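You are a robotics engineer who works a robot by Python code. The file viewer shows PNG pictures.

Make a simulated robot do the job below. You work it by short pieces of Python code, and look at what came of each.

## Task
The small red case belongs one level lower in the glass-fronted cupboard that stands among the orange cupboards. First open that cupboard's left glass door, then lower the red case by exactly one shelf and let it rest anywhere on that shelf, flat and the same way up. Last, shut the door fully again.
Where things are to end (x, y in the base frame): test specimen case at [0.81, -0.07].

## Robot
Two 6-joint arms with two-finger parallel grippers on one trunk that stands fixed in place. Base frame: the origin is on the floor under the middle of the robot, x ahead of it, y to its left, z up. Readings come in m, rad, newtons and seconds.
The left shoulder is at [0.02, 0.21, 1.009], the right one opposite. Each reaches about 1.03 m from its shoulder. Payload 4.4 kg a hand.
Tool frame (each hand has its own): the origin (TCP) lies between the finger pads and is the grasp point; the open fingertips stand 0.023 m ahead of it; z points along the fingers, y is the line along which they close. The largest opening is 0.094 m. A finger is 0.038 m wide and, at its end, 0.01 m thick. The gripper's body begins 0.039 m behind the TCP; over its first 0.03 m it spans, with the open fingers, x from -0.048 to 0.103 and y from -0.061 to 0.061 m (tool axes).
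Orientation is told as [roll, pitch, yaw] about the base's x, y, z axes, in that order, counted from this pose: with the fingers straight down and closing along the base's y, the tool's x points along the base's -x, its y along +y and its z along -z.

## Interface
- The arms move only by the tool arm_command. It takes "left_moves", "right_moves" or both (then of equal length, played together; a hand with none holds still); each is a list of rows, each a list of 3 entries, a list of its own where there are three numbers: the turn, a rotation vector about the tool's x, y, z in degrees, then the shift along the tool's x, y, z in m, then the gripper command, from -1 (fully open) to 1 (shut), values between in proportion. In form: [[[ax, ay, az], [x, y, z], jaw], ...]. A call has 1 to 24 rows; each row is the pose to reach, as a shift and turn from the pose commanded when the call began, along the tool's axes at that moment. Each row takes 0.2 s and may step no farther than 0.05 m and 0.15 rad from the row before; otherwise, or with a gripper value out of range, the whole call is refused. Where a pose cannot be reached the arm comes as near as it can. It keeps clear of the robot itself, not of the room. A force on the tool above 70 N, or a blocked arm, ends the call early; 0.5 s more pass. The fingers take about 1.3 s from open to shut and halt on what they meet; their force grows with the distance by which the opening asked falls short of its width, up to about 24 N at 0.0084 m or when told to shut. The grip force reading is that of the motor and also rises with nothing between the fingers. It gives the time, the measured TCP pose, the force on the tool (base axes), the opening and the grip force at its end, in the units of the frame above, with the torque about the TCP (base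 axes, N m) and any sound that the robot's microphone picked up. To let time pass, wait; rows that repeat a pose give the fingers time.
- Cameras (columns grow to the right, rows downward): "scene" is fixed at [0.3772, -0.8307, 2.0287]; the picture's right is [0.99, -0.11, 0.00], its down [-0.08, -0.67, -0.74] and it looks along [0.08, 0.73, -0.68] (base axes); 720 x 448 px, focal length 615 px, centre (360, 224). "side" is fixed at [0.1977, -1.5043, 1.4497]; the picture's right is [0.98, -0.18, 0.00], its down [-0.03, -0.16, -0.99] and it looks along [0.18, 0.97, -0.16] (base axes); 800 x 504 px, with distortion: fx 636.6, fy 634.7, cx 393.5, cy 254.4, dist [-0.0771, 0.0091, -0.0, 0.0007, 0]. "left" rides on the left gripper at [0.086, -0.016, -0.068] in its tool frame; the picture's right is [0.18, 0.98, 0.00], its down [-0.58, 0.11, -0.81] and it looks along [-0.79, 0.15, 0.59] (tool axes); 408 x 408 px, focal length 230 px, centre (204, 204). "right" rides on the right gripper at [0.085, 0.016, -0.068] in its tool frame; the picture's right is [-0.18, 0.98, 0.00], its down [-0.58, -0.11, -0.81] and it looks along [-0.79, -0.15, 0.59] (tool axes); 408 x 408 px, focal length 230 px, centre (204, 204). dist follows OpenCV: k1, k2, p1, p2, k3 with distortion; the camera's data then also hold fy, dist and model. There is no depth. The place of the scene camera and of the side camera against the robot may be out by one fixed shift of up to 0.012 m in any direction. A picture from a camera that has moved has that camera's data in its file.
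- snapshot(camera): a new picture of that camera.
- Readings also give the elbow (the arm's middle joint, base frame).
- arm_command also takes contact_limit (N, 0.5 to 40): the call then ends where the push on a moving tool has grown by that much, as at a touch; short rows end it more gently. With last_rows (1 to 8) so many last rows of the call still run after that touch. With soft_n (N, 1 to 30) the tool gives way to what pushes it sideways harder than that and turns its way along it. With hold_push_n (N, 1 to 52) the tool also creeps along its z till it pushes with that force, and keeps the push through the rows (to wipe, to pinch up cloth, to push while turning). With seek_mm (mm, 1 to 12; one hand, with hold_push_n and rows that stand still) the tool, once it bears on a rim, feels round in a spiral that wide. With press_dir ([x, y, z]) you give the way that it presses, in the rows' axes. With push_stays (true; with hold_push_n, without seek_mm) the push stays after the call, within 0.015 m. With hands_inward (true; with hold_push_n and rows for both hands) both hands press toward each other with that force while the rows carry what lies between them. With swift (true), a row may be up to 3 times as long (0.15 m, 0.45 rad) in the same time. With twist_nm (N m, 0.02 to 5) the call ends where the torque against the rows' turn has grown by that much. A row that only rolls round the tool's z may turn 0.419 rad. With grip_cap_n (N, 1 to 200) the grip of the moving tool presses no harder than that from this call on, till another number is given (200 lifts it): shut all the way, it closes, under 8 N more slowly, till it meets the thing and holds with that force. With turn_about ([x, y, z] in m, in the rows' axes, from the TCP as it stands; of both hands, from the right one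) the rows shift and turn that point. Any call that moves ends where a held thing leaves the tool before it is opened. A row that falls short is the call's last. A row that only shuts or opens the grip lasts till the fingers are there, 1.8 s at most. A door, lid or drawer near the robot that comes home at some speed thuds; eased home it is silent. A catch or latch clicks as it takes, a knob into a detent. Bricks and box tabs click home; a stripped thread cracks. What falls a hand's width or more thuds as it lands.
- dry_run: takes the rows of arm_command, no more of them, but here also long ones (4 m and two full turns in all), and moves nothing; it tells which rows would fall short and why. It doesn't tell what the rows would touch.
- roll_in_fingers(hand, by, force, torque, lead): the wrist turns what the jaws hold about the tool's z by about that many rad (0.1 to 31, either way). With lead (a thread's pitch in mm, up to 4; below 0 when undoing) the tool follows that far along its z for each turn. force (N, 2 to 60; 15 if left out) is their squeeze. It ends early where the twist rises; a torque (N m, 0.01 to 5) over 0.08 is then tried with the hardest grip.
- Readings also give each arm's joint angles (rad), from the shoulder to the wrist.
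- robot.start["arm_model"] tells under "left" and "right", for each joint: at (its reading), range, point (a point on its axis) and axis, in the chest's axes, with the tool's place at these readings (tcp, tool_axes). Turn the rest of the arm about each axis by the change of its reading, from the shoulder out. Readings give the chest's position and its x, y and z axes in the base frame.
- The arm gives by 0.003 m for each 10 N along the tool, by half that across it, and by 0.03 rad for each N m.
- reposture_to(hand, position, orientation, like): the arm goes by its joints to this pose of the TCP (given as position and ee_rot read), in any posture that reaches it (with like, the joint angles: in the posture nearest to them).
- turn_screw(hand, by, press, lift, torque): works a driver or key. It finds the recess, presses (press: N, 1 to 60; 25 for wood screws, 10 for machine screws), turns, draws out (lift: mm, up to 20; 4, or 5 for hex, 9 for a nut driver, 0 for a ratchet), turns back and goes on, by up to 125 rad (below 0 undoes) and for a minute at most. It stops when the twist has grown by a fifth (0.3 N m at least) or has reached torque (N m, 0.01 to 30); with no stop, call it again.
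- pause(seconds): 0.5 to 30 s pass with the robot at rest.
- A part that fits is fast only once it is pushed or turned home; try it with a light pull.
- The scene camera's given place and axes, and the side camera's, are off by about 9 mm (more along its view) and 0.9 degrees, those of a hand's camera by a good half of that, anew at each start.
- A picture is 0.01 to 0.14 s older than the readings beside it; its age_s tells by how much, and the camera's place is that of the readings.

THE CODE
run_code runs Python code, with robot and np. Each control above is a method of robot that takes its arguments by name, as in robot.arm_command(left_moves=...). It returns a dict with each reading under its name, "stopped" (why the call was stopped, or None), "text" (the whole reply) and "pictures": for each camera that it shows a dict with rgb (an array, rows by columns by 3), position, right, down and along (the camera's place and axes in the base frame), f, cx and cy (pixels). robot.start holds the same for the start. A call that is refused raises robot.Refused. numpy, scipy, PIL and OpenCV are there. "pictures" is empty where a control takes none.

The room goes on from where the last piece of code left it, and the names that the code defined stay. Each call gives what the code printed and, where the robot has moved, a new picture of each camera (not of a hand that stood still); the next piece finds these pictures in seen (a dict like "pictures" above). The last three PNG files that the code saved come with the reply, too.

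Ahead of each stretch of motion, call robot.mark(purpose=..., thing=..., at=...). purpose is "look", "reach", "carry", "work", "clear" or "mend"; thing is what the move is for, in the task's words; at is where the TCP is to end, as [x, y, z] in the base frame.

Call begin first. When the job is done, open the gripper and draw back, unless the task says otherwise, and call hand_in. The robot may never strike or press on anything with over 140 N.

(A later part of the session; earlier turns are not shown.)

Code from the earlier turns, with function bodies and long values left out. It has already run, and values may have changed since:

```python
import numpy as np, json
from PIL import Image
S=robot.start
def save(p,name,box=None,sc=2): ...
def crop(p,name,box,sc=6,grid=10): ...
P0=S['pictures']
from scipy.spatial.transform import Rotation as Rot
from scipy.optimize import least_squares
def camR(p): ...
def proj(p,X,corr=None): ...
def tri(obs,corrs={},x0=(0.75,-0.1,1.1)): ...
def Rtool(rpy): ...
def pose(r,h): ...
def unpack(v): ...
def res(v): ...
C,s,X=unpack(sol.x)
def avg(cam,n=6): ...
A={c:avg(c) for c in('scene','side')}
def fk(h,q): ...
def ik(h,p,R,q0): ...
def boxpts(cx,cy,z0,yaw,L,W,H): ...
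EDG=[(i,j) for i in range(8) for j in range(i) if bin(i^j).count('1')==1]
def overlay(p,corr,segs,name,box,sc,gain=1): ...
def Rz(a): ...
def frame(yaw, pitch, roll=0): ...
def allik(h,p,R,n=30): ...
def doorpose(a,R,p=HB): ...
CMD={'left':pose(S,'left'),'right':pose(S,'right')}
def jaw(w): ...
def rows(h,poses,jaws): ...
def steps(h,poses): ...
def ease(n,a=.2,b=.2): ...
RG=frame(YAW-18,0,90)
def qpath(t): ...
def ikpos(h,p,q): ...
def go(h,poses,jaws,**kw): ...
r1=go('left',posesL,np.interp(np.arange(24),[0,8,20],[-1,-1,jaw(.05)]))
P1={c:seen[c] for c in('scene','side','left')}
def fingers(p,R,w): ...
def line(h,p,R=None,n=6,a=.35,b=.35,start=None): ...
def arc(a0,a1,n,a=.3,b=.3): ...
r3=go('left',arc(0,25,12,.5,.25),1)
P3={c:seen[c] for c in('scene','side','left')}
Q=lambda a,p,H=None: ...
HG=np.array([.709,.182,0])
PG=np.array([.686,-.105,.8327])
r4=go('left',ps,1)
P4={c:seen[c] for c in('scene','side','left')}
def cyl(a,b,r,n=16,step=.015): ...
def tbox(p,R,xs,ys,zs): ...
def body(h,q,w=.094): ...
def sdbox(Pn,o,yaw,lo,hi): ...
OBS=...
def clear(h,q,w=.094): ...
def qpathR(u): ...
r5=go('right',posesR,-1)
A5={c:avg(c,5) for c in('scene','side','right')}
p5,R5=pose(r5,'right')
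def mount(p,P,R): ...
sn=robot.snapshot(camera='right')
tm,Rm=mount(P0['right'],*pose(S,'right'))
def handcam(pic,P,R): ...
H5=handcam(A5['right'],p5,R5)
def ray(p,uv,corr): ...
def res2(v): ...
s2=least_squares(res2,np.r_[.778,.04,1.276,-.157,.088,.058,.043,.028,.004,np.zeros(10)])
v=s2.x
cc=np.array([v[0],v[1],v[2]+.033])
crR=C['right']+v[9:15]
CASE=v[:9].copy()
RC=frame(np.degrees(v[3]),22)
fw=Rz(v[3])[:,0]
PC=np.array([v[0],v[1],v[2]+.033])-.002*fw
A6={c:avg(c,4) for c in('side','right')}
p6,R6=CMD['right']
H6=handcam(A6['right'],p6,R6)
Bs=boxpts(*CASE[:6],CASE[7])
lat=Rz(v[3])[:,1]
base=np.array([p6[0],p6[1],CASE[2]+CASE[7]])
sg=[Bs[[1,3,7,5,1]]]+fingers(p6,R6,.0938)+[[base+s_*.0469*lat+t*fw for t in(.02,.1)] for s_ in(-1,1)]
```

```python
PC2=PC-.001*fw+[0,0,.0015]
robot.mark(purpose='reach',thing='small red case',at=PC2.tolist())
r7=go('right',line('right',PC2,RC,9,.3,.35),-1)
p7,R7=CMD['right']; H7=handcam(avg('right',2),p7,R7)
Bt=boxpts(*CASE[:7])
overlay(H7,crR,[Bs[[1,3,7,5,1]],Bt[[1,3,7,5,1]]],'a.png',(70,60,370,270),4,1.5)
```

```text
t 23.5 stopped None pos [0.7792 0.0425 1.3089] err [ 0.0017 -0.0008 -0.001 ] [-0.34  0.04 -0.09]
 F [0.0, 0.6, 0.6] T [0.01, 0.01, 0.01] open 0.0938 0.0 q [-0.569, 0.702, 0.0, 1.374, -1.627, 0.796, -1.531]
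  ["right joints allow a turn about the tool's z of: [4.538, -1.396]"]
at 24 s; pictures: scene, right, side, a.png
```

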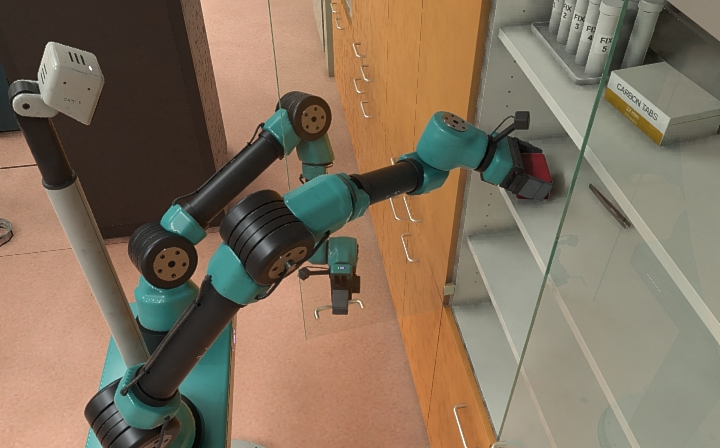

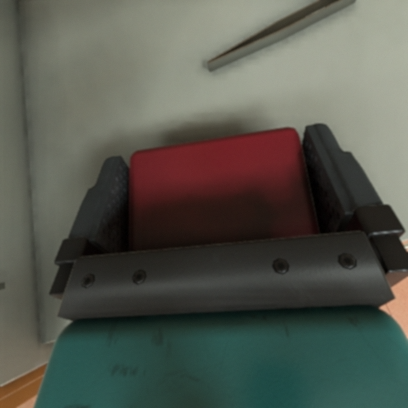

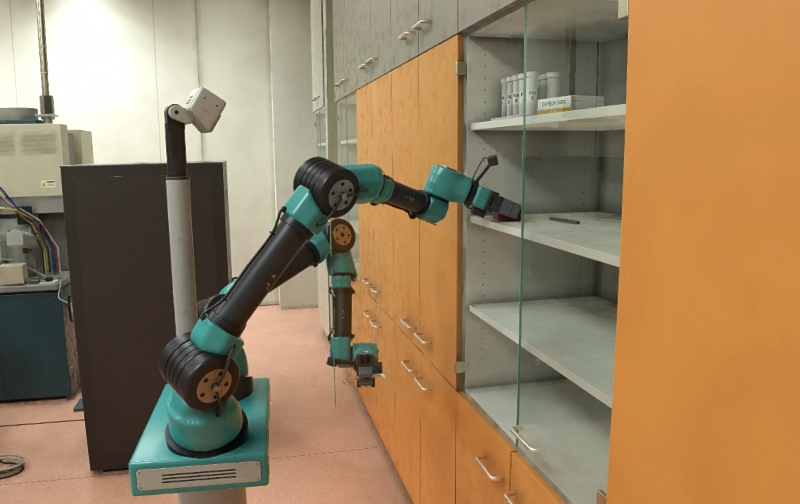

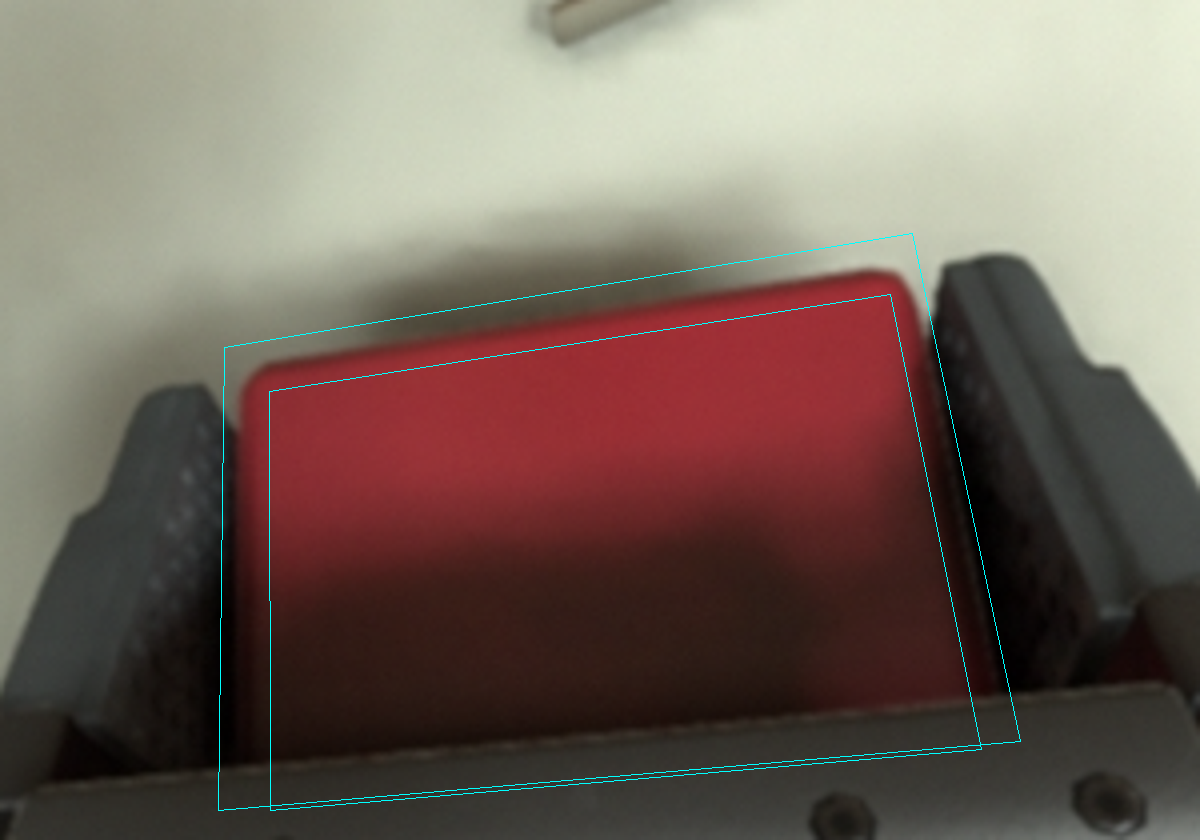

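```python
r8=go('right',[CMD['right']],1,grip_cap_n=18)
from scipy.interpolate import BSpline
def spline(ctrl,n,a=.25,b=.25,k=3):
    ctrl=np.array(ctrl,float); m=len(ctrl); k=min(k,m-1); kn=np.r_[[0]*k,np.linspace(0,1,m-k+1),[1]*k]; f=BSpline(kn,ctrl,k)
    U=np.linspace(0,1,400); L=np.r_[0,np.cumsum(np.linalg.norm(np.diff(f(U),axis=0),axis=1))]; return f(np.interp(ease(n,a,b)*L[-1],L,U))
off=np.array([CASE[0],CASE[1],0])-[PC2[0],PC2[1],0]
PP=np.array([.81,-.07,PC2[2]-.254])-off
pts=spline([PC2,PC2+[0,0,.025],[.72,.03,1.338],[.655,-.005,1.335],[.645,-.035,1.22],[.67,-.05,1.09],[.76,-.063,1.082],PP+[0,0,.026],PP+[0,0,.008]],24)
posesC=[(p,RC) for p in pts]; q=np.array(r8['right_joint angles'])
cb=np.concatenate([np.linspace(Bt[i],Bt[j],5) for i,j in EDG])-PC2
for (p,R),st in zip(posesC,steps('right',posesC)):
    q,e=ik('right',p,R,q); print(p,q.round(2),st[0].round(3),'case',min(sdbox(cb+p,*a).min() for a in OBS.values()).round(3),clear('right',q))
print(robot.dry_run(right_moves=rows('right',posesC,1))['text'])
```

```text
t 24.3 stopped None pos [0.7791 0.0425 1.3089] err [ 0.0016 -0.0008 -0.001 ] [-0.34  0.04 -0.09]
 F [0.4, -0.6, 0.3] T [-0.02, 0.02, 0.0] open 0.0899 16.1 q [-0.569, 0.702, 0.0, 1.375, -1.627, 0.796, -1.531]
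  ["right joints allow a turn about the tool's z of: [4.538, -1.396]"]
[0.7774 0.0432 1.3122] [-0.57  0.7   0.    1.37 -1.62  0.8  -1.53] 0.002 case 0.002 {'door': ('wrist', 0.04), 'wall': ('grip', 0.062), 'sh2': ('fing', 0.01), 'sh3': ('cam', 0.059)}
[0.7759 0.0429 1.319 ] [-0.58  0.69  0.    1.36 -1.6   0.8  -1.55] 0.007 case 0.009 {'door': ('wrist', 0.039), 'wall': ('grip', 0.063), 'sh2': ('fing', 0.017), 'sh3': ('cam', 0.053)}
[0.7689 0.0411 1.328 ] [-0.59  0.68  0.    1.37 -1.59  0.81 -1.57] 0.012 case 0.018 {'door': ('wrist', 0.038), 'wall': ('fing', 0.065), 'sh2': ('fing', 0.026), 'sh3': ('cam', 0.045)}
[0.7542 0.0372 1.3342] [-0.59  0.64  0.    1.42 -1.6   0.82 -1.55] 0.016 case 0.024 {'door': ('wrist', 0.041), 'wall': ('fing', 0.068), 'sh2': ('fing', 0.032), 'sh3': ('cam', 0.044)}
[0.7342 0.0311 1.3365] [-0.6   0.59  0.    1.49 -1.62  0.82 -1.51] 0.021 case 0.026 {'door': ('wrist', 0.046), 'sh2': ('fing', 0.035), 'sh3': ('cam', 0.05)}
[0.71   0.0222 1.3366] [-0.61  0.54  0.    1.58 -1.65  0.83 -1.47] 0.026 case 0.027 {'door': ('wrist', 0.054), 'sh2': ('fing', 0.035), 'sh3': ('cam', 0.06)}
[0.685  0.0101 1.3328] [-0.61  0.48  0.    1.68 -1.68  0.84 -1.41] 0.028 case 0.023 {'door': ('wrist', 0.062), 'sh2': ('fing', 0.037)}
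[ 0.6654 -0.0031  1.3182] [-0.6   0.43  0.    1.79 -1.74  0.84 -1.34] 0.028 case 0.026 {'door': ('wrist', 0.069), 'sh2': ('fing', 0.044)}
[ 0.6554 -0.0136  1.2943] [-0.58  0.41  0.    1.87 -1.81  0.83 -1.25] 0.028 case 0.035 {'sh2': ('fing', 0.045)}
[ 0.6511 -0.0215  1.2676] [-0.55  0.4   0.    1.94 -1.9   0.83 -1.16] 0.028 case 0.04 {'sh2': ('fing', 0.042)}
[ 0.6501 -0.028   1.2403] [-0.51  0.41  0.    1.99 -1.98  0.83 -1.07] 0.028 case 0.043 {'sh2': ('fing', 0.044)}
[ 0.6512 -0.0334  1.2127] [-0.48  0.43  0.    2.03 -2.06  0.83 -0.99] 0.028 case 0.055 {'sh2': ('fing', 0.055)}
[ 0.6541 -0.038   1.1851] [-0.45  0.46  0.    2.06 -2.14  0.84 -0.91] 0.028 case 0.075 {}
[ 0.6594 -0.0421  1.1578] [-0.41  0.49  0.    2.08 -2.21  0.85 -0.84] 0.028 case 0.098 {}
[ 0.6683 -0.046   1.1314] [-0.38  0.53  0.    2.08 -2.28  0.87 -0.78] 0.028 case 0.079 {}
[ 0.683  -0.0502  1.1079] [-0.34  0.57  0.    2.06 -2.34  0.87 -0.74] 0.028 case 0.052 {'sh1': ('fing', 0.065), 'sh2': ('cam', 0.066)}
[ 0.7057 -0.0547  1.0923] [-0.31  0.62  0.    2.01 -2.37  0.85 -0.73] 0.028 case 0.036 {'sh1': ('fing', 0.044), 'sh2': ('cam', 0.057)}
[ 0.7325 -0.059   1.0853] [-0.28  0.66  0.    1.94 -2.38  0.82 -0.75] 0.028 case 0.029 {'sh1': ('fing', 0.037), 'sh2': ('cam', 0.05)}
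[ 0.758  -0.0626  1.0832] [-0.27  0.7   0.    1.86 -2.38  0.79 -0.78] 0.026 case 0.027 {'sh1': ('fing', 0.035), 'sh2': ('cam', 0.042)}
[ 0.7788 -0.0656  1.082 ] [-0.25  0.73  0.    1.8  -2.37  0.76 -0.8 ] 0.021 case 0.025 {'sh1': ('fing', 0.034), 'sh2': ('cam', 0.036)}
[ 0.7948 -0.0678  1.079 ] [-0.24  0.75  0.    1.75 -2.37  0.74 -0.82] 0.016 case 0.022 {'sh1': ('fing', 0.031), 'sh2': ('cam', 0.039)}
[ 0.8044 -0.0692  1.0727] [-0.23  0.77  0.    1.72 -2.37  0.73 -0.82] 0.012 case 0.016 {'sh1': ('fing', 0.024), 'sh2': ('cam', 0.045)}
[ 0.8069 -0.0695  1.0662] [-0.23  0.78  0.    1.71 -2.38  0.73 -0.81] 0.007 case 0.01 {'sh1': ('fing', 0.018), 'sh2': ('cam', 0.051)}
[ 0.807  -0.0696  1.0639] [-0.23  0.79  0.    1.71 -2.39  0.73 -0.81] 0.002 case 0.007 {'sh1': ('fing', 0.016), 'sh2': ('cam', 0.054)}
every row is in reach
at 24 s; pictures: scene, right, side
```

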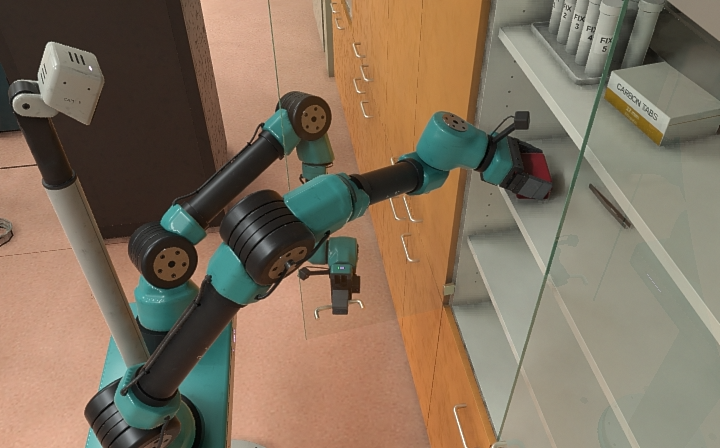

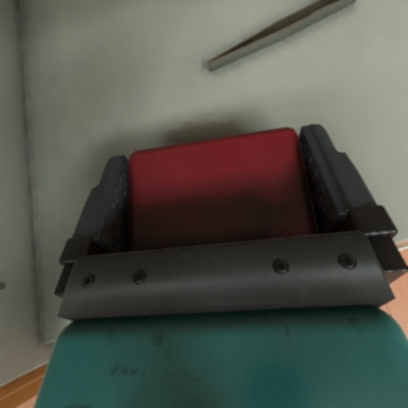

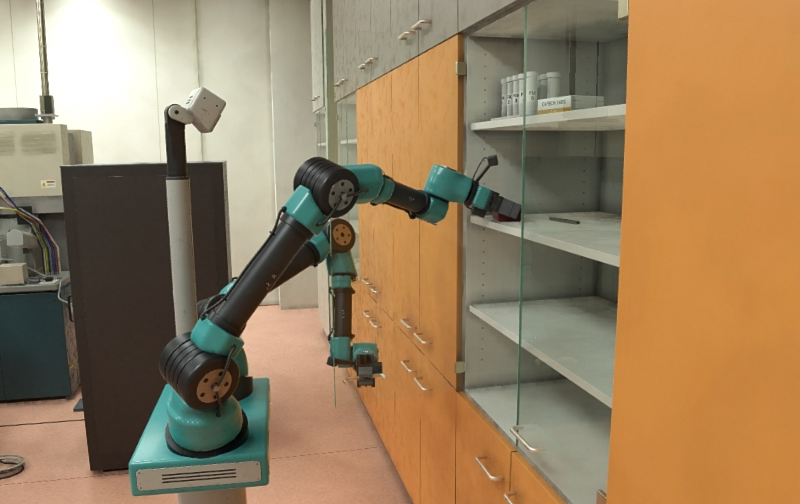

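```python
G8=avg('right',2)
robot.mark(purpose='carry',thing='small red case',at=PP.tolist())
r9=go('right',posesC,1)
```

```text
t 29.4 stopped None pos [ 0.8082 -0.0706  1.0643] err [ 0.0012 -0.001   0.0004] [-0.34  0.04 -0.09]
 F [-0.1, -0.5, -1.1] T [-0.01, -0.04, -0.01] open 0.0899 16.2 q [-0.225, 0.789, 0.0, 1.709, -2.384, 0.731, -0.817]
  ["right joints allow a turn about the tool's z of: [3.84, -2.094]"]
at 29 s; pictures: scene, right, side
```

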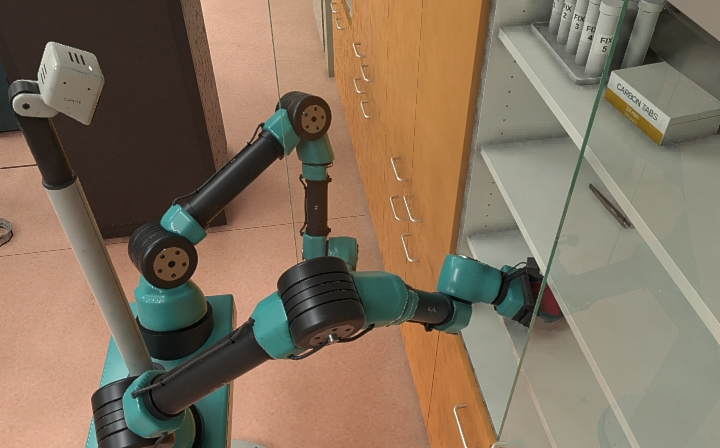

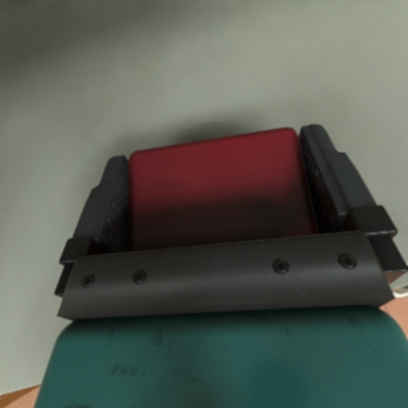

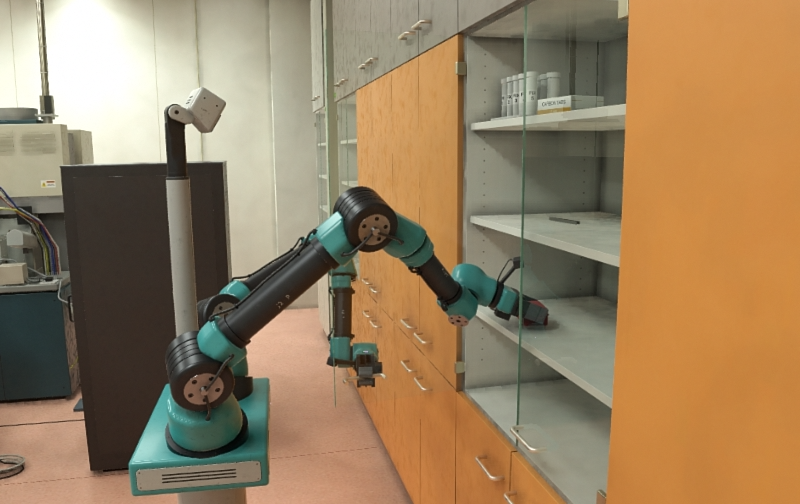

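```python
robot.mark(purpose='carry',thing='small red case',at=PP.tolist())
p9=CMD['right'][0]
dz=np.cumsum([.002,.002,.0015,.0015]+[.001]*8)
r10=go('right',[(p9-[0,0,d],RC) for d in dz],1,contact_limit=3)
```

```text
t 31.8 stopped stopped in row 9 (right hand): the force on the tool changed by as much as was asked; the commanded pose now lies on the row's line, as far along as the tool got pos [ 0.8081 -0.0718  1.0547] err [ 0.0011 -0.0022  0.0058] [-0.34  0.04 -0.09]
 F [-0.8, 0.0, 0.4] T [0.01, -0.02, -0.04] open 0.0899 16.5 q [-0.218, 0.799, 0.0, 1.716, -2.407, 0.742, -0.796]
  ["right joints allow a turn about the tool's z of: [3.665, -2.094]", "stopped in row 9 (right hand): the force on the tool changed by as much as was asked; the commanded pose now lies on the row's line, as far along as the tool got"]
at 32 s; pictures: scene, right, side
```

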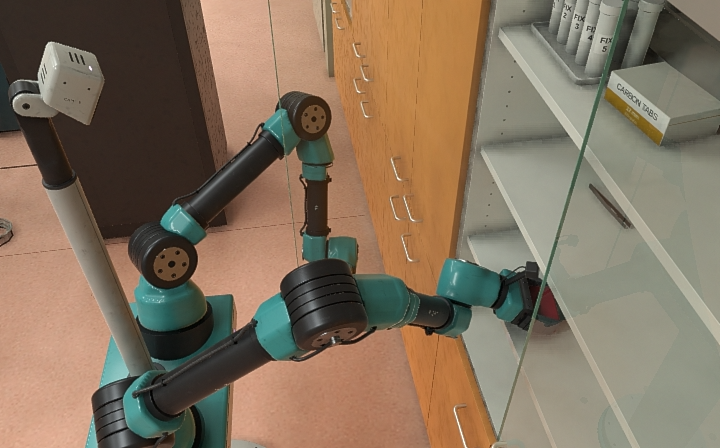

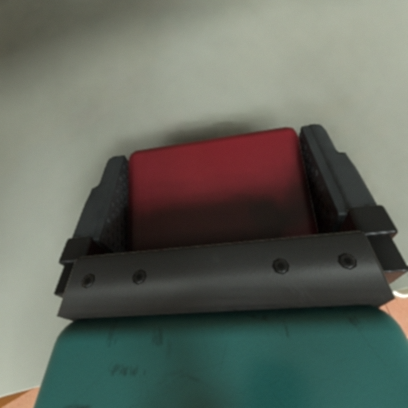

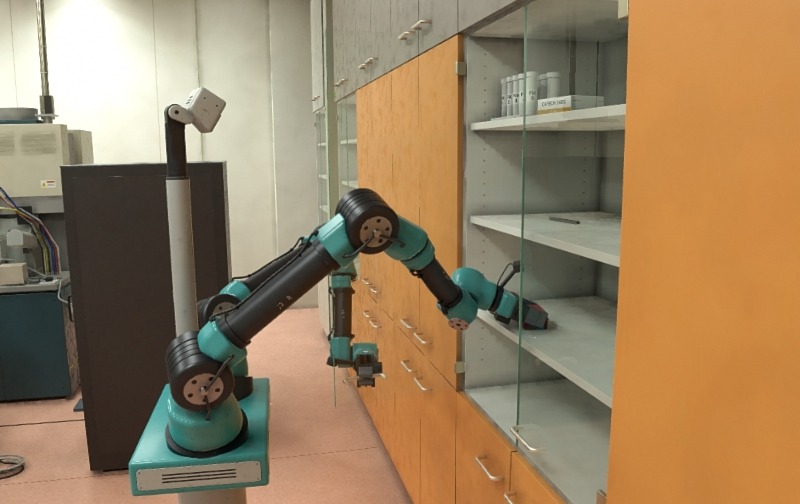

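```python
p10,R10=CMD['right']; zt=R10[:,2]; PARK=np.array([.53,-.33,1.21])
pts=spline([p10,p10-.05*zt,p10-.10*zt,p10-.15*zt,[.58,-.13,1.16],PARK],20,.4,.3)
posesW=[(p,R10) for p in pts]; q=np.array(r10['right_joint angles'])
for (p,R),st in zip(posesW,steps('right',posesW)):
    q,e=ik('right',p,R,q); print(p,(R10.T@(p-p10)).round(4),q.round(2),round(e,4),st[0].round(3),clear('right',q))
bR=np.concatenate([np.concatenate(x) for x in body('right',q).values()])
print('from hinge',np.linalg.norm((bR-HG)[:,:2],axis=1).min())
from scipy.spatial import cKDTree
ql=np.array(r10['left_joint angles'])
for a in range(80,-1,-10):
    ql,e=ik('left',*doorpose(a,RG,PG),ql); bL=np.concatenate([np.concatenate(x) for x in body('left',ql).values()]); print(a,cKDTree(bR).query(bL)[0].min().round(3),end='; ')
print(robot.dry_run(right_moves=rows('right',posesW,-1))['text'])
```

```text
[ 0.806  -0.0715  1.0556] [-0.      0.     -0.0023] [-0.22  0.79  0.    1.72 -2.41  0.74 -0.8 ] 0.0 0.002 {'sh1': ('fing', 0.007), 'sh2': ('cam', 0.062)}
[ 0.7997 -0.0705  1.0581] [ 0.     -0.     -0.0092] [-0.22  0.78  0.    1.74 -2.4   0.75 -0.79] 0.0 0.007 {'sh1': ('fing', 0.01), 'sh2': ('cam', 0.059)}
[ 0.7892 -0.0689  1.0624] [ 0.      0.     -0.0207] [-0.23  0.76  0.    1.77 -2.4   0.76 -0.78] 0.0 0.011 {'sh1': ('fing', 0.014), 'sh2': ('cam', 0.055)}
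[ 0.7745 -0.0666  1.0684] [-0.     -0.     -0.0367] [-0.24  0.73  0.    1.82 -2.4   0.78 -0.78] 0.0 0.016 {'sh1': ('fing', 0.02), 'sh2': ('cam', 0.05)}
[ 0.7555 -0.0636  1.0762] [ 0.      0.     -0.0574] [-0.26  0.7   0.    1.87 -2.39  0.8  -0.77] 0.0 0.021 {'sh1': ('fing', 0.028), 'sh2': ('cam', 0.049)}
[ 0.7324 -0.0601  1.0856] [-0.     -0.     -0.0826] [-0.28  0.66  0.    1.94 -2.38  0.83 -0.76] 0.0 0.025 {'sh1': ('fing', 0.037), 'sh2': ('cam', 0.049)}
[ 0.705  -0.0563  1.0969] [ 0.0001  0.0005 -0.1124] [-0.31  0.61  0.    2.01 -2.36  0.85 -0.75] 0.0 0.03 {'sh1': ('fing', 0.048), 'sh2': ('cam', 0.054)}
[ 0.6743 -0.0618  1.1107] [ 0.0018  0.0106 -0.145 ] [-0.33  0.55  0.    2.09 -2.35  0.87 -0.74] 0.0 0.034 {}
[ 0.6452 -0.0786  1.1254] [ 0.0055  0.0317 -0.1747] [-0.33  0.47  0.    2.17 -2.35  0.87 -0.74] 0.0 0.037 {}
[ 0.6208 -0.1022  1.139 ] [ 0.0103  0.0588 -0.1988] [-0.31  0.39  0.    2.24 -2.37  0.86 -0.74] 0.0 0.037 {}
[ 0.6014 -0.1308  1.1513] [ 0.0159  0.0901 -0.2172] [-0.27  0.31  0.    2.29 -2.4   0.82 -0.74] 0.0 0.037 {}
[ 0.5853 -0.1618  1.1625] [ 0.0219  0.1233 -0.2317] [-0.22  0.24  0.    2.33 -2.44  0.78 -0.75] 0.0 0.037 {}
[ 0.5716 -0.1942  1.1729] [ 0.0281  0.1574 -0.2436] [-0.15  0.17  0.    2.35 -2.49  0.72 -0.75] 0.0 0.037 {}
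[ 0.5596 -0.2275  1.1827] [ 0.0345  0.1922 -0.2536] [-0.08  0.1   0.    2.36 -2.55  0.65 -0.74] 0.0 0.037 {}
[ 0.5496 -0.2585  1.1914] [ 0.0404  0.2243 -0.2615] [-0.    0.05  0.    2.36 -2.63  0.57 -0.72] 0.0 0.034 {}
[ 0.5422 -0.2841  1.1982] [ 0.0453  0.2508 -0.2673] [ 0.06  0.01  0.    2.34 -2.71  0.51 -0.69] 0.0 0.028 {}
[ 0.5367 -0.3041  1.2034] [ 0.0491  0.2715 -0.2714] [ 0.12 -0.02  0.    2.33 -2.78  0.45 -0.65] 0.0 0.021 {}
[ 0.5329 -0.3185  1.2071] [ 0.0518  0.2863 -0.2742] [ 0.16 -0.04  0.    2.31 -2.85  0.4  -0.6 ] 0.0 0.015 {}
[ 0.5307 -0.3271  1.2093] [ 0.0535  0.2952 -0.2758] [ 0.18 -0.05  0.    2.3  -2.86  0.38 -0.6 ] 0.0021 0.009 {}
[ 0.53 -0.33  1.21] [ 0.054   0.2981 -0.2763] [ 0.18 -0.06  0.    2.3  -2.86  0.38 -0.6 ] 0.0031 0.003 {}
from hinge 0.47631441287476983
80 0.34; 70 0.338; 60 0.335; 50 0.334; 40 0.332; 30 0.299; 20 0.252; 10 0.224; 0 0.21; every row is in reach
at 32 s; pictures: scene, side
```

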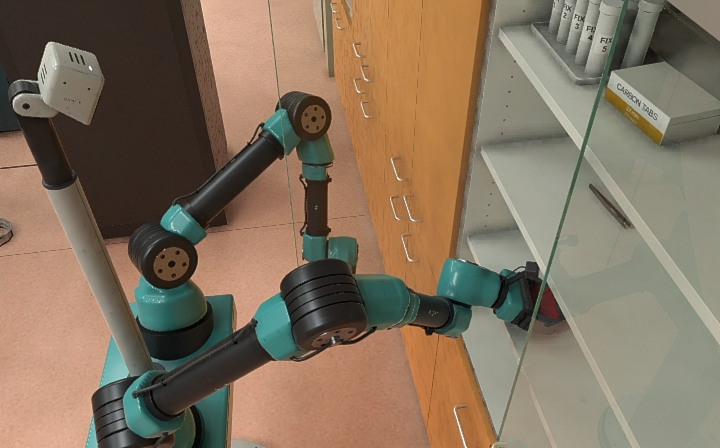

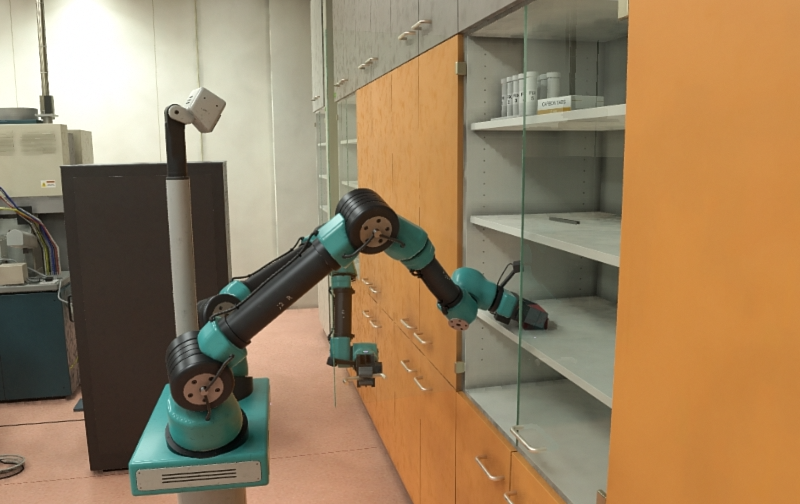

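```python
PARK=np.array([.525,-.29,1.22])
pts=spline([p10,p10-.05*zt,p10-.10*zt,p10-.15*zt,[.58,-.13,1.165],PARK],19,.4,.3)
posesW=[(p10,R10)]+[(p,R10) for p in pts]
q,e=ik('right',PARK,R10,q); bR=np.concatenate([np.concatenate(x) for x in body('right',q).values()]); print(q,e,np.linalg.norm((bR-HG)[:,:2],axis=1).min())
robot.mark(purpose='clear',thing='small red case',at=PARK.tolist())
r11=go('right',[(p10,R10)],-1)
assert r11['right_opening']>.093
r12=go('right',posesW[1:],-1)
A12={c:avg(c,4) for c in('scene','side')}
Bn=boxpts(.81,-.071,CASE[2]-.254,*CASE[3:7])
overlay(A12['scene'],C['scene'],[Bn[[i,j]] for i,j in EDG],'a.png',(505,265,585,340),10,1.5)
overlay(A12['side'],C['side'],[Bn[[i,j]] for i,j in EDG],'b.png',(500,285,565,340),12,1.5)
```

```text
[ 0.0545 -0.0597  0.      2.3544 -2.6429  0.4584 -0.7554] 5.292766693287957e-13 0.4410400719649696
t 32.1 stopped None pos [ 0.808  -0.0718  1.0547] err [-0.0001  0.      0.    ] [ 0.04 -0.01 -0.01]
 F [-0.6, -0.2, 0.4] T [0.01, -0.01, 0.02] open 0.0937 0.1 q [-0.218, 0.799, 0.0, 1.716, -2.407, 0.742, -0.796]
  ["right joints allow a turn about the tool's z of: [3.665, -2.094]"]
t 36.4 stopped None pos [ 0.5261 -0.2891  1.2177] err [ 0.0011  0.0009 -0.0023] [ 0.04 -0.01  0.11]
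 F [1.4, 0.0, 0.2] T [0.01, -0.02, -0.03] open 0.0937 0.0 q [0.059, -0.058, 0.0, 2.356, -2.658, 0.461, -0.742]
  ["right joints allow a turn about the tool's z of: [3.665, -2.269]"]
at 36 s; pictures: scene, right, side, a.png, b.png
```

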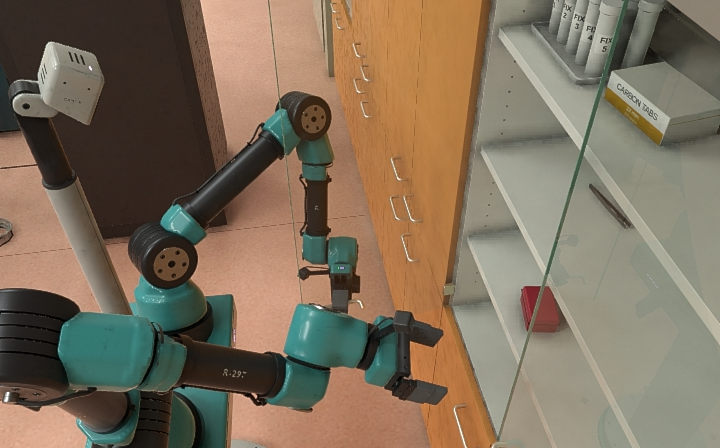

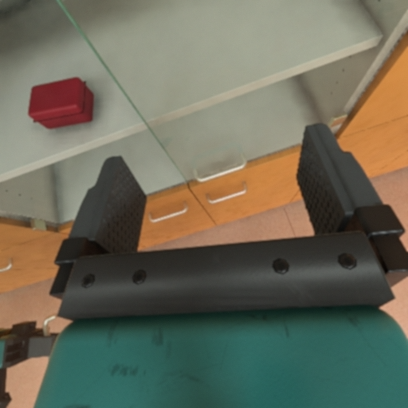

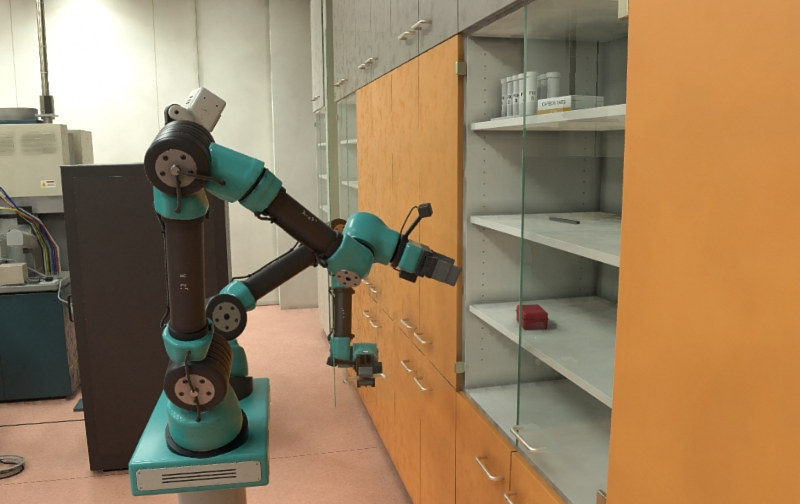

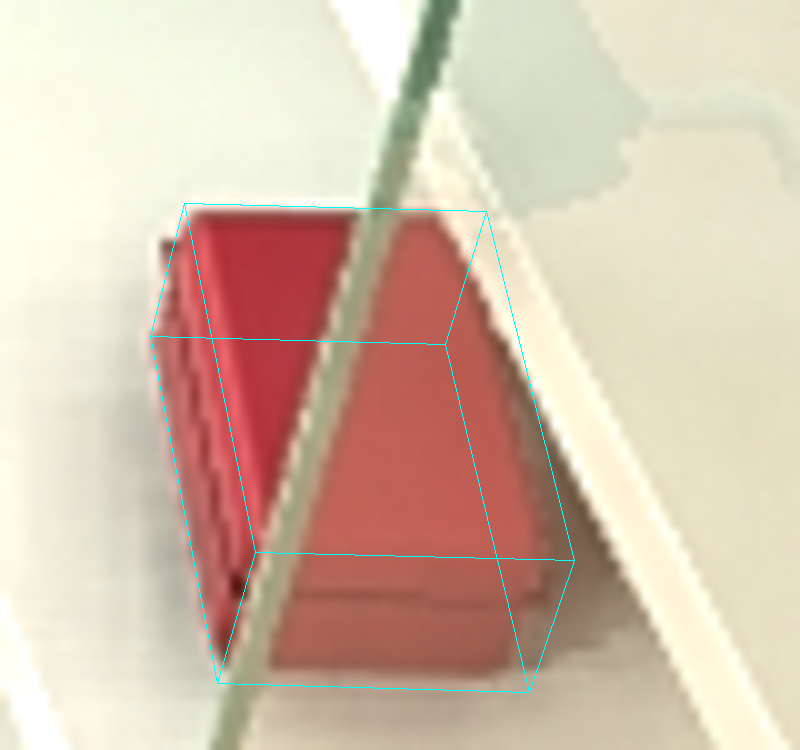

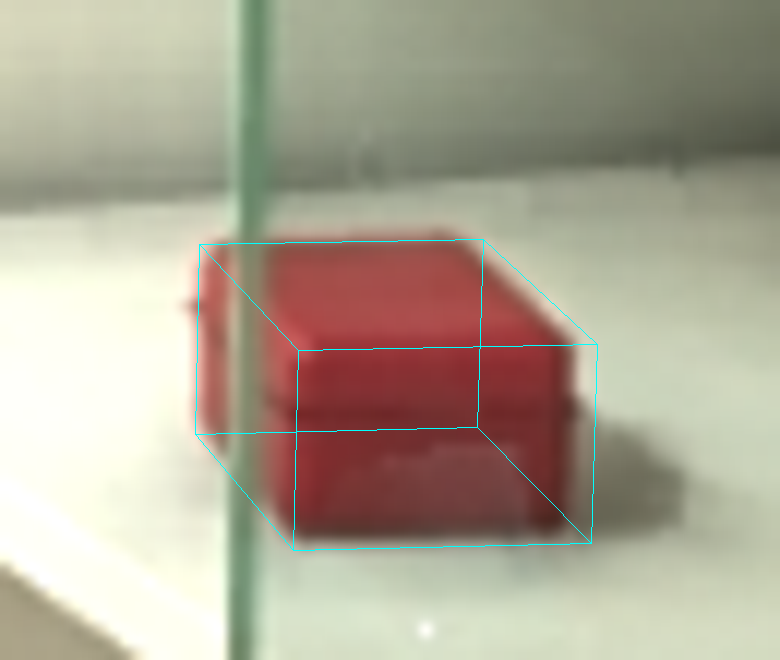

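```python
robot.mark(purpose='work',thing='left glass door',at=PG.tolist())
ps=arc(82,3,24,.2,.35); print(steps('left',ps).max(0))
r13=go('left',ps,1)
if not r13['stopped'] and np.linalg.norm(r13['left_ft_force'])<15:
    r14=go('left',[doorpose(a,RG,PG) for a in(2.4,1.7,1.1,.6,.3,0,-.25,-.5,-.75,-1.)],1,contact_limit=7)
A14={c:avg(c,4) for c in('scene','side')}
def pair(a,b,box,sc,name):
    im=np.concatenate([np.asarray(x['rgb'])[box[1]:box[3],box[0]:box[2]] for x in(a,b)],1).astype(np.uint8)
    Image.fromarray(im).resize((im.shape[1]*sc,im.shape[0]*sc),Image.BICUBIC).save(name)
pair(A['scene'],A14['scene'],(460,355,530,448),9,'a.png'); pair(A['side'],A14['side'],(475,385,545,460),9,'b.png')
```

```text
[0.0228 0.0792]
t 41.4 stopped None pos [ 0.668  -0.1027  0.8322] err [-0.003   0.0007 -0.0005] [-0.06  0.19  0.22]
 F [0.0, 5.1, 6.7] T [0.03, 0.04, 0.37] open 0.0109 24.1 q [-0.497, 1.239, 0.0, 1.833, 0.206, -1.393, 1.223]
  ["left joints allow a turn about the tool's z of: [4.189, -1.745]"]
t 44.0 stopped stopped in row 10 (left hand): the force on the tool changed by as much as was asked; the commanded pose now lies on the row's line, as far along as the tool got pos [ 0.6852 -0.1042  0.8322] err [-0.0058  0.0012 -0.0005] [-0.03  0.11 -0.51]
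 F [0.1, 3.0, 5.2] T [-0.03, -0.12, -0.12] open 0.0109 24.2 q [-0.501, 1.253, 0.0, 1.765, 0.264, -1.361, 1.199]
  ["left joints allow a turn about the tool's z of: [4.189, -1.745]", 'heard: click', "stopped in row 10 (left hand): the force on the tool changed by as much as was asked; the commanded pose now lies on the row's line, as far along as the tool got"]
at 44 s; pictures: scene, left, side, a.png, b.png
```

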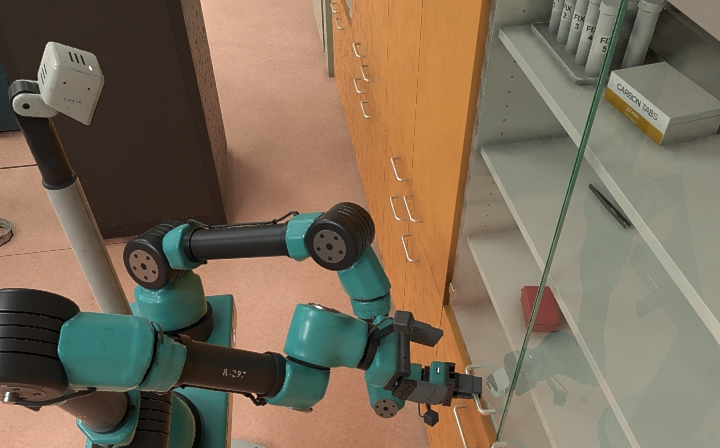

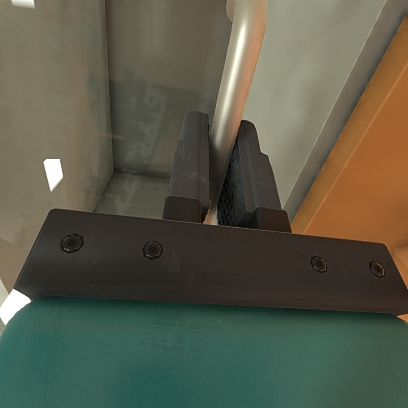

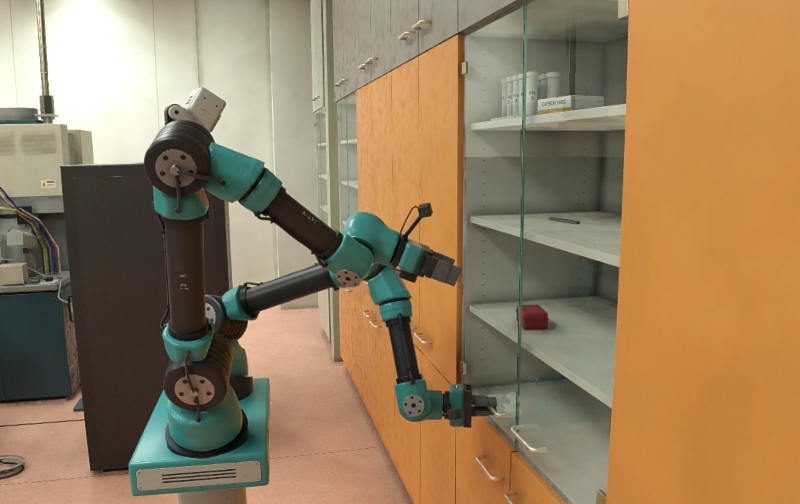

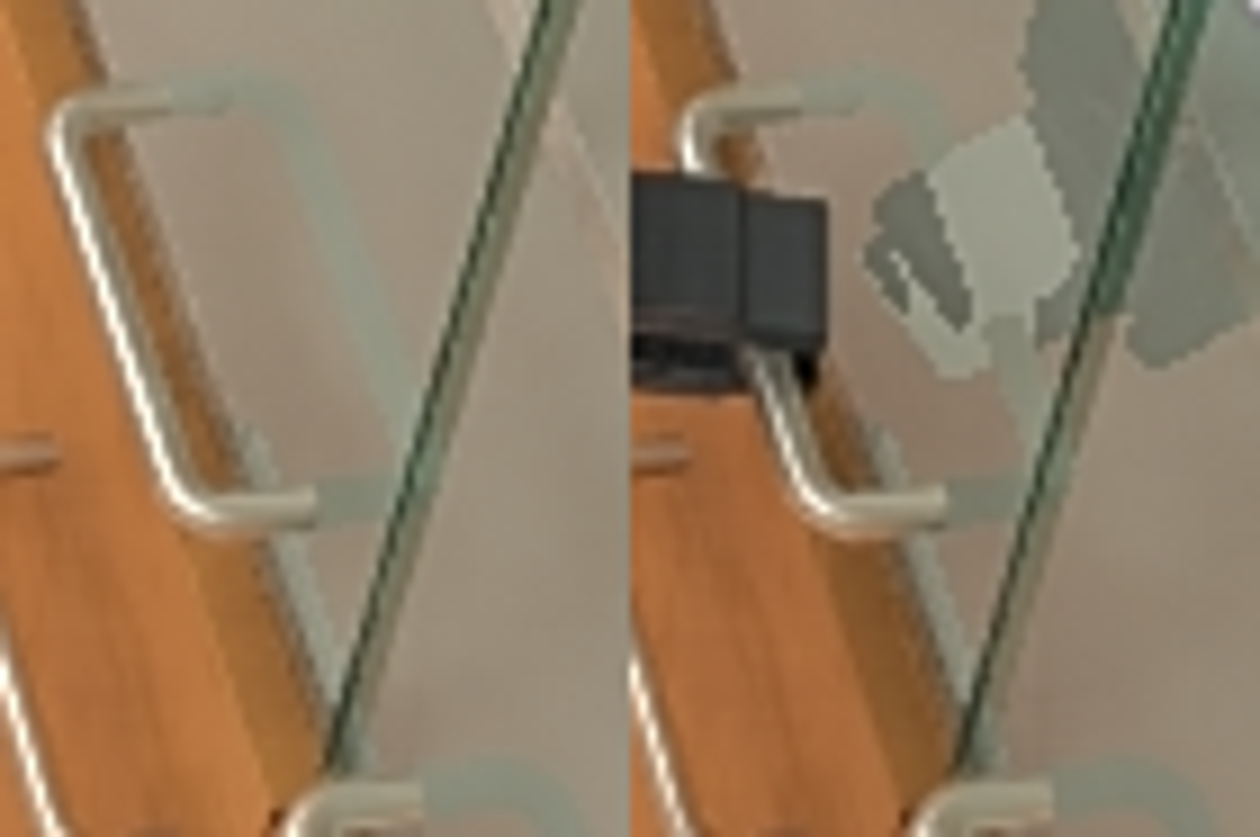

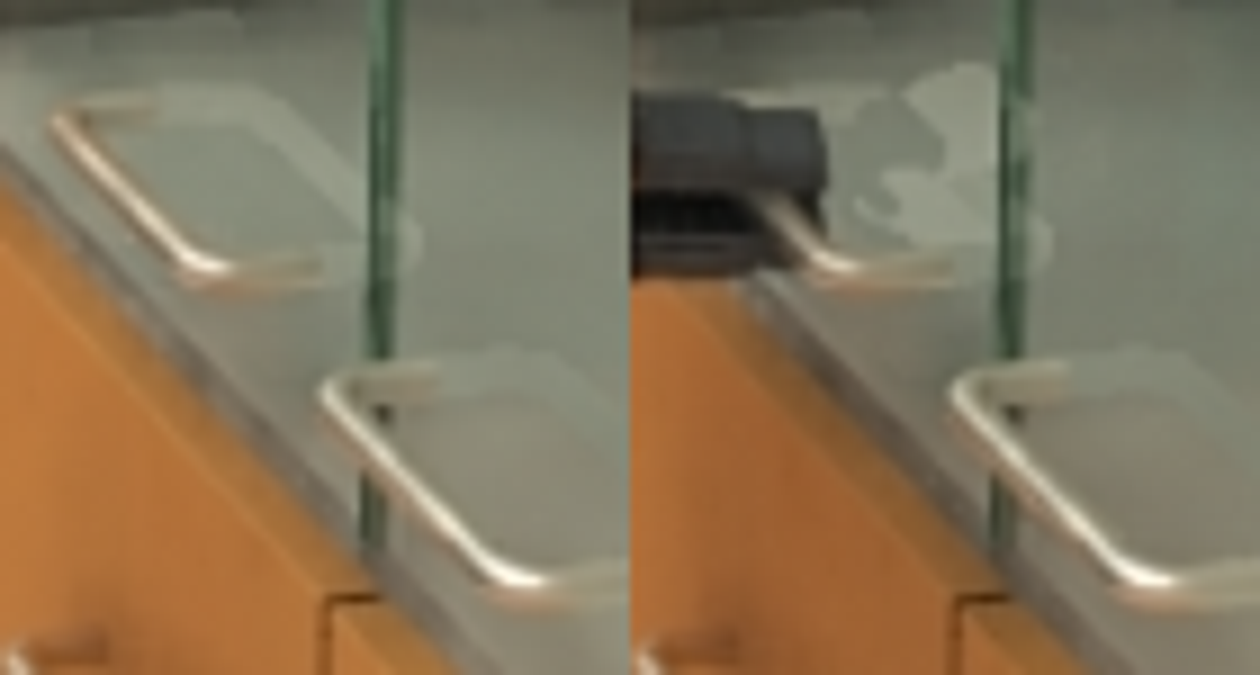

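```python
p14,R14=CMD['left']; end=p14-.14*R14[:,2]
print(ik('left',end,R14,r14['left_joint angles']))
robot.mark(purpose='clear',thing='handle of the left glass door',at=end.tolist())
r15=go('left',[(p14,R14)]+line('left',end,R14,8,.4,.4),[jaw(.04),jaw(.055),jaw(.07),jaw(.085)]+[-1]*5)
A15={c:avg(c,4) for c in('scene','side')}
pair(A['scene'],A15['scene'],(460,355,530,448),9,'a.png'); pair(A['scene'],A15['scene'],(430,0,720,448),2,'b.png')
```

```text
(array([-0.5873,  1.2259,  0.    ,  2.1442,  0.3476, -1.6971,  1.31  ]), np.float64(1.0635182322037769e-10))
t 47.1 stopped None pos [ 0.5489 -0.0708  0.8324] err [-0.0009 -0.0022 -0.0001] [ 0.07  0.04 -0.11]
 F [-0.4, 0.0, -0.1] T [0.0, -0.01, 0.0] open 0.0934 0.1 q [-0.593, 1.23, 0.0, 2.14, 0.353, -1.695, 1.311]
  ["left joints allow a turn about the tool's z of: [4.189, -1.571]"]
at 47 s; pictures: scene, left, side, a.png, b.png
```

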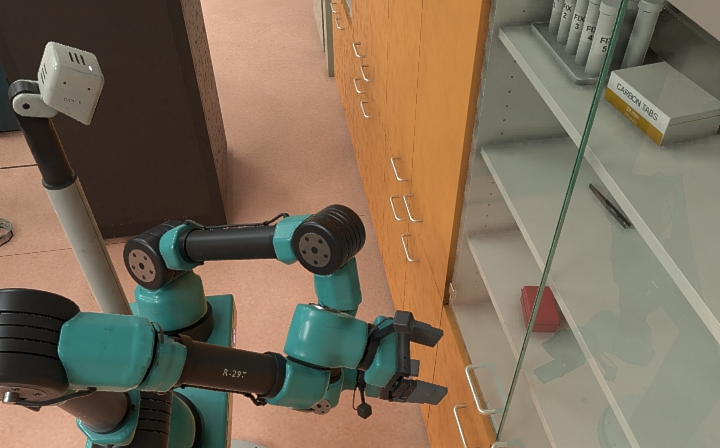

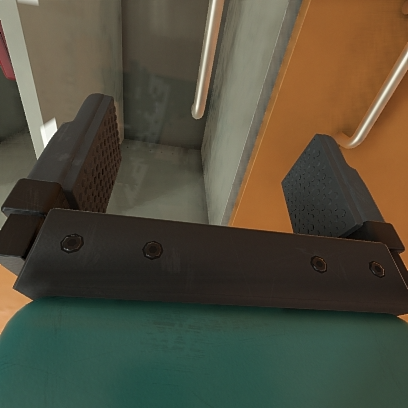

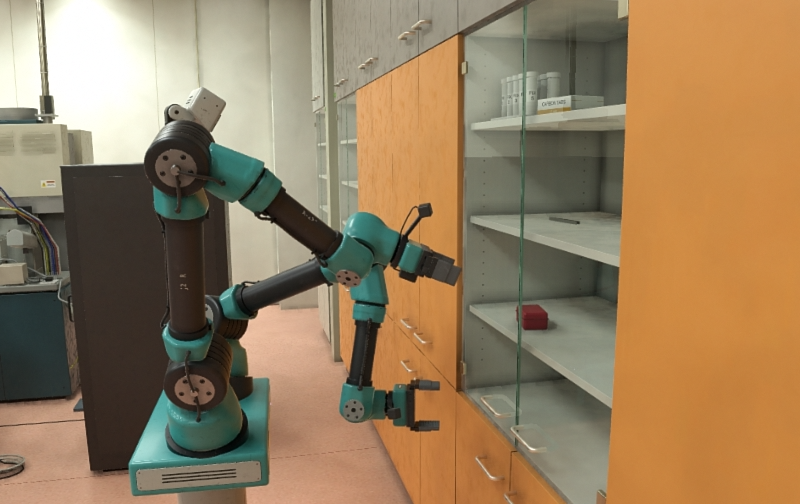

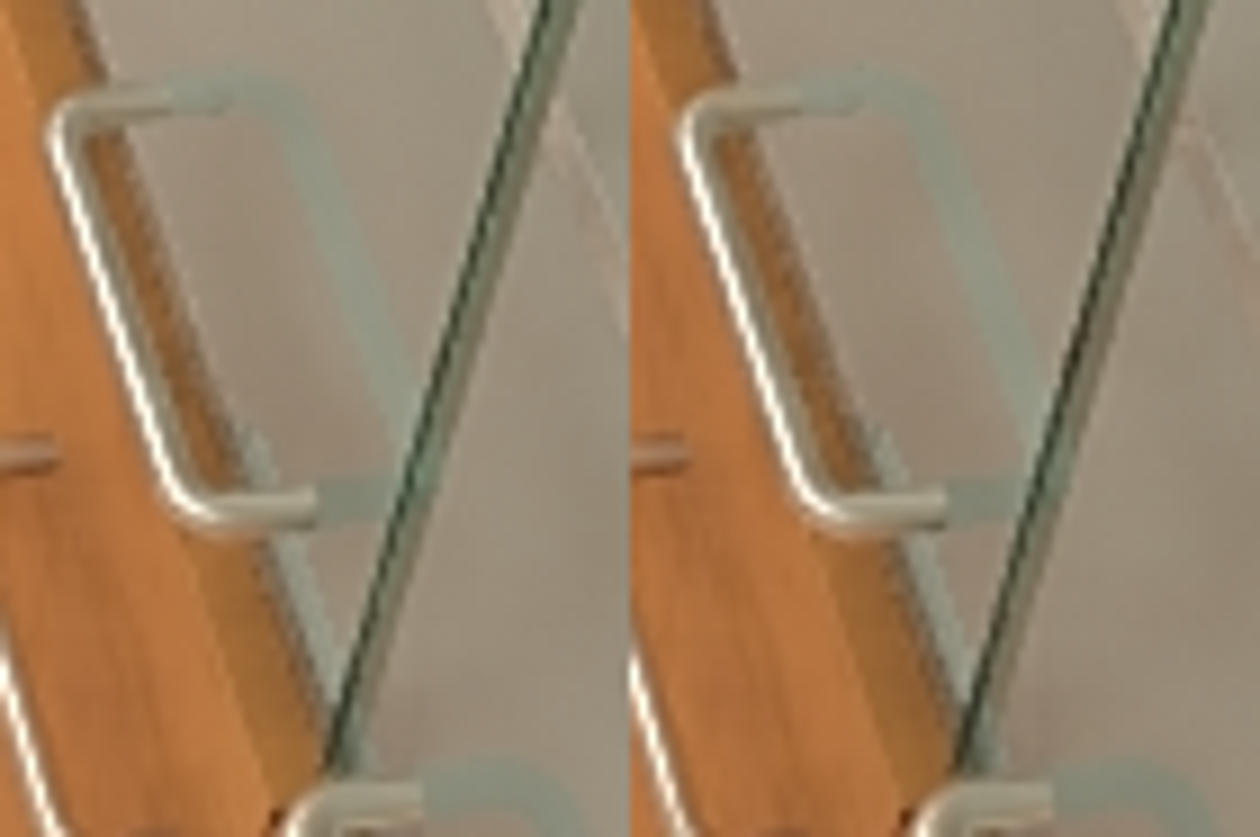

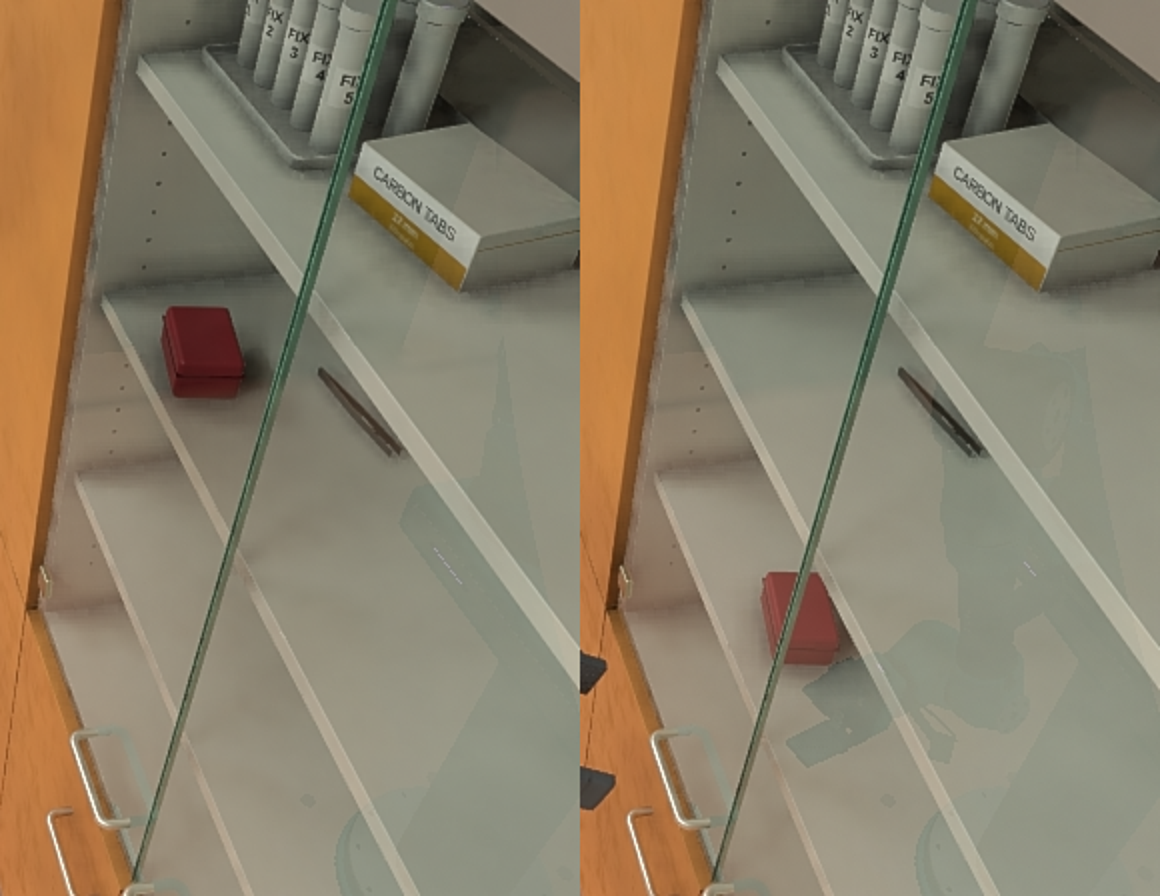

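Request:
hand_in()

```text
Handed in.
```

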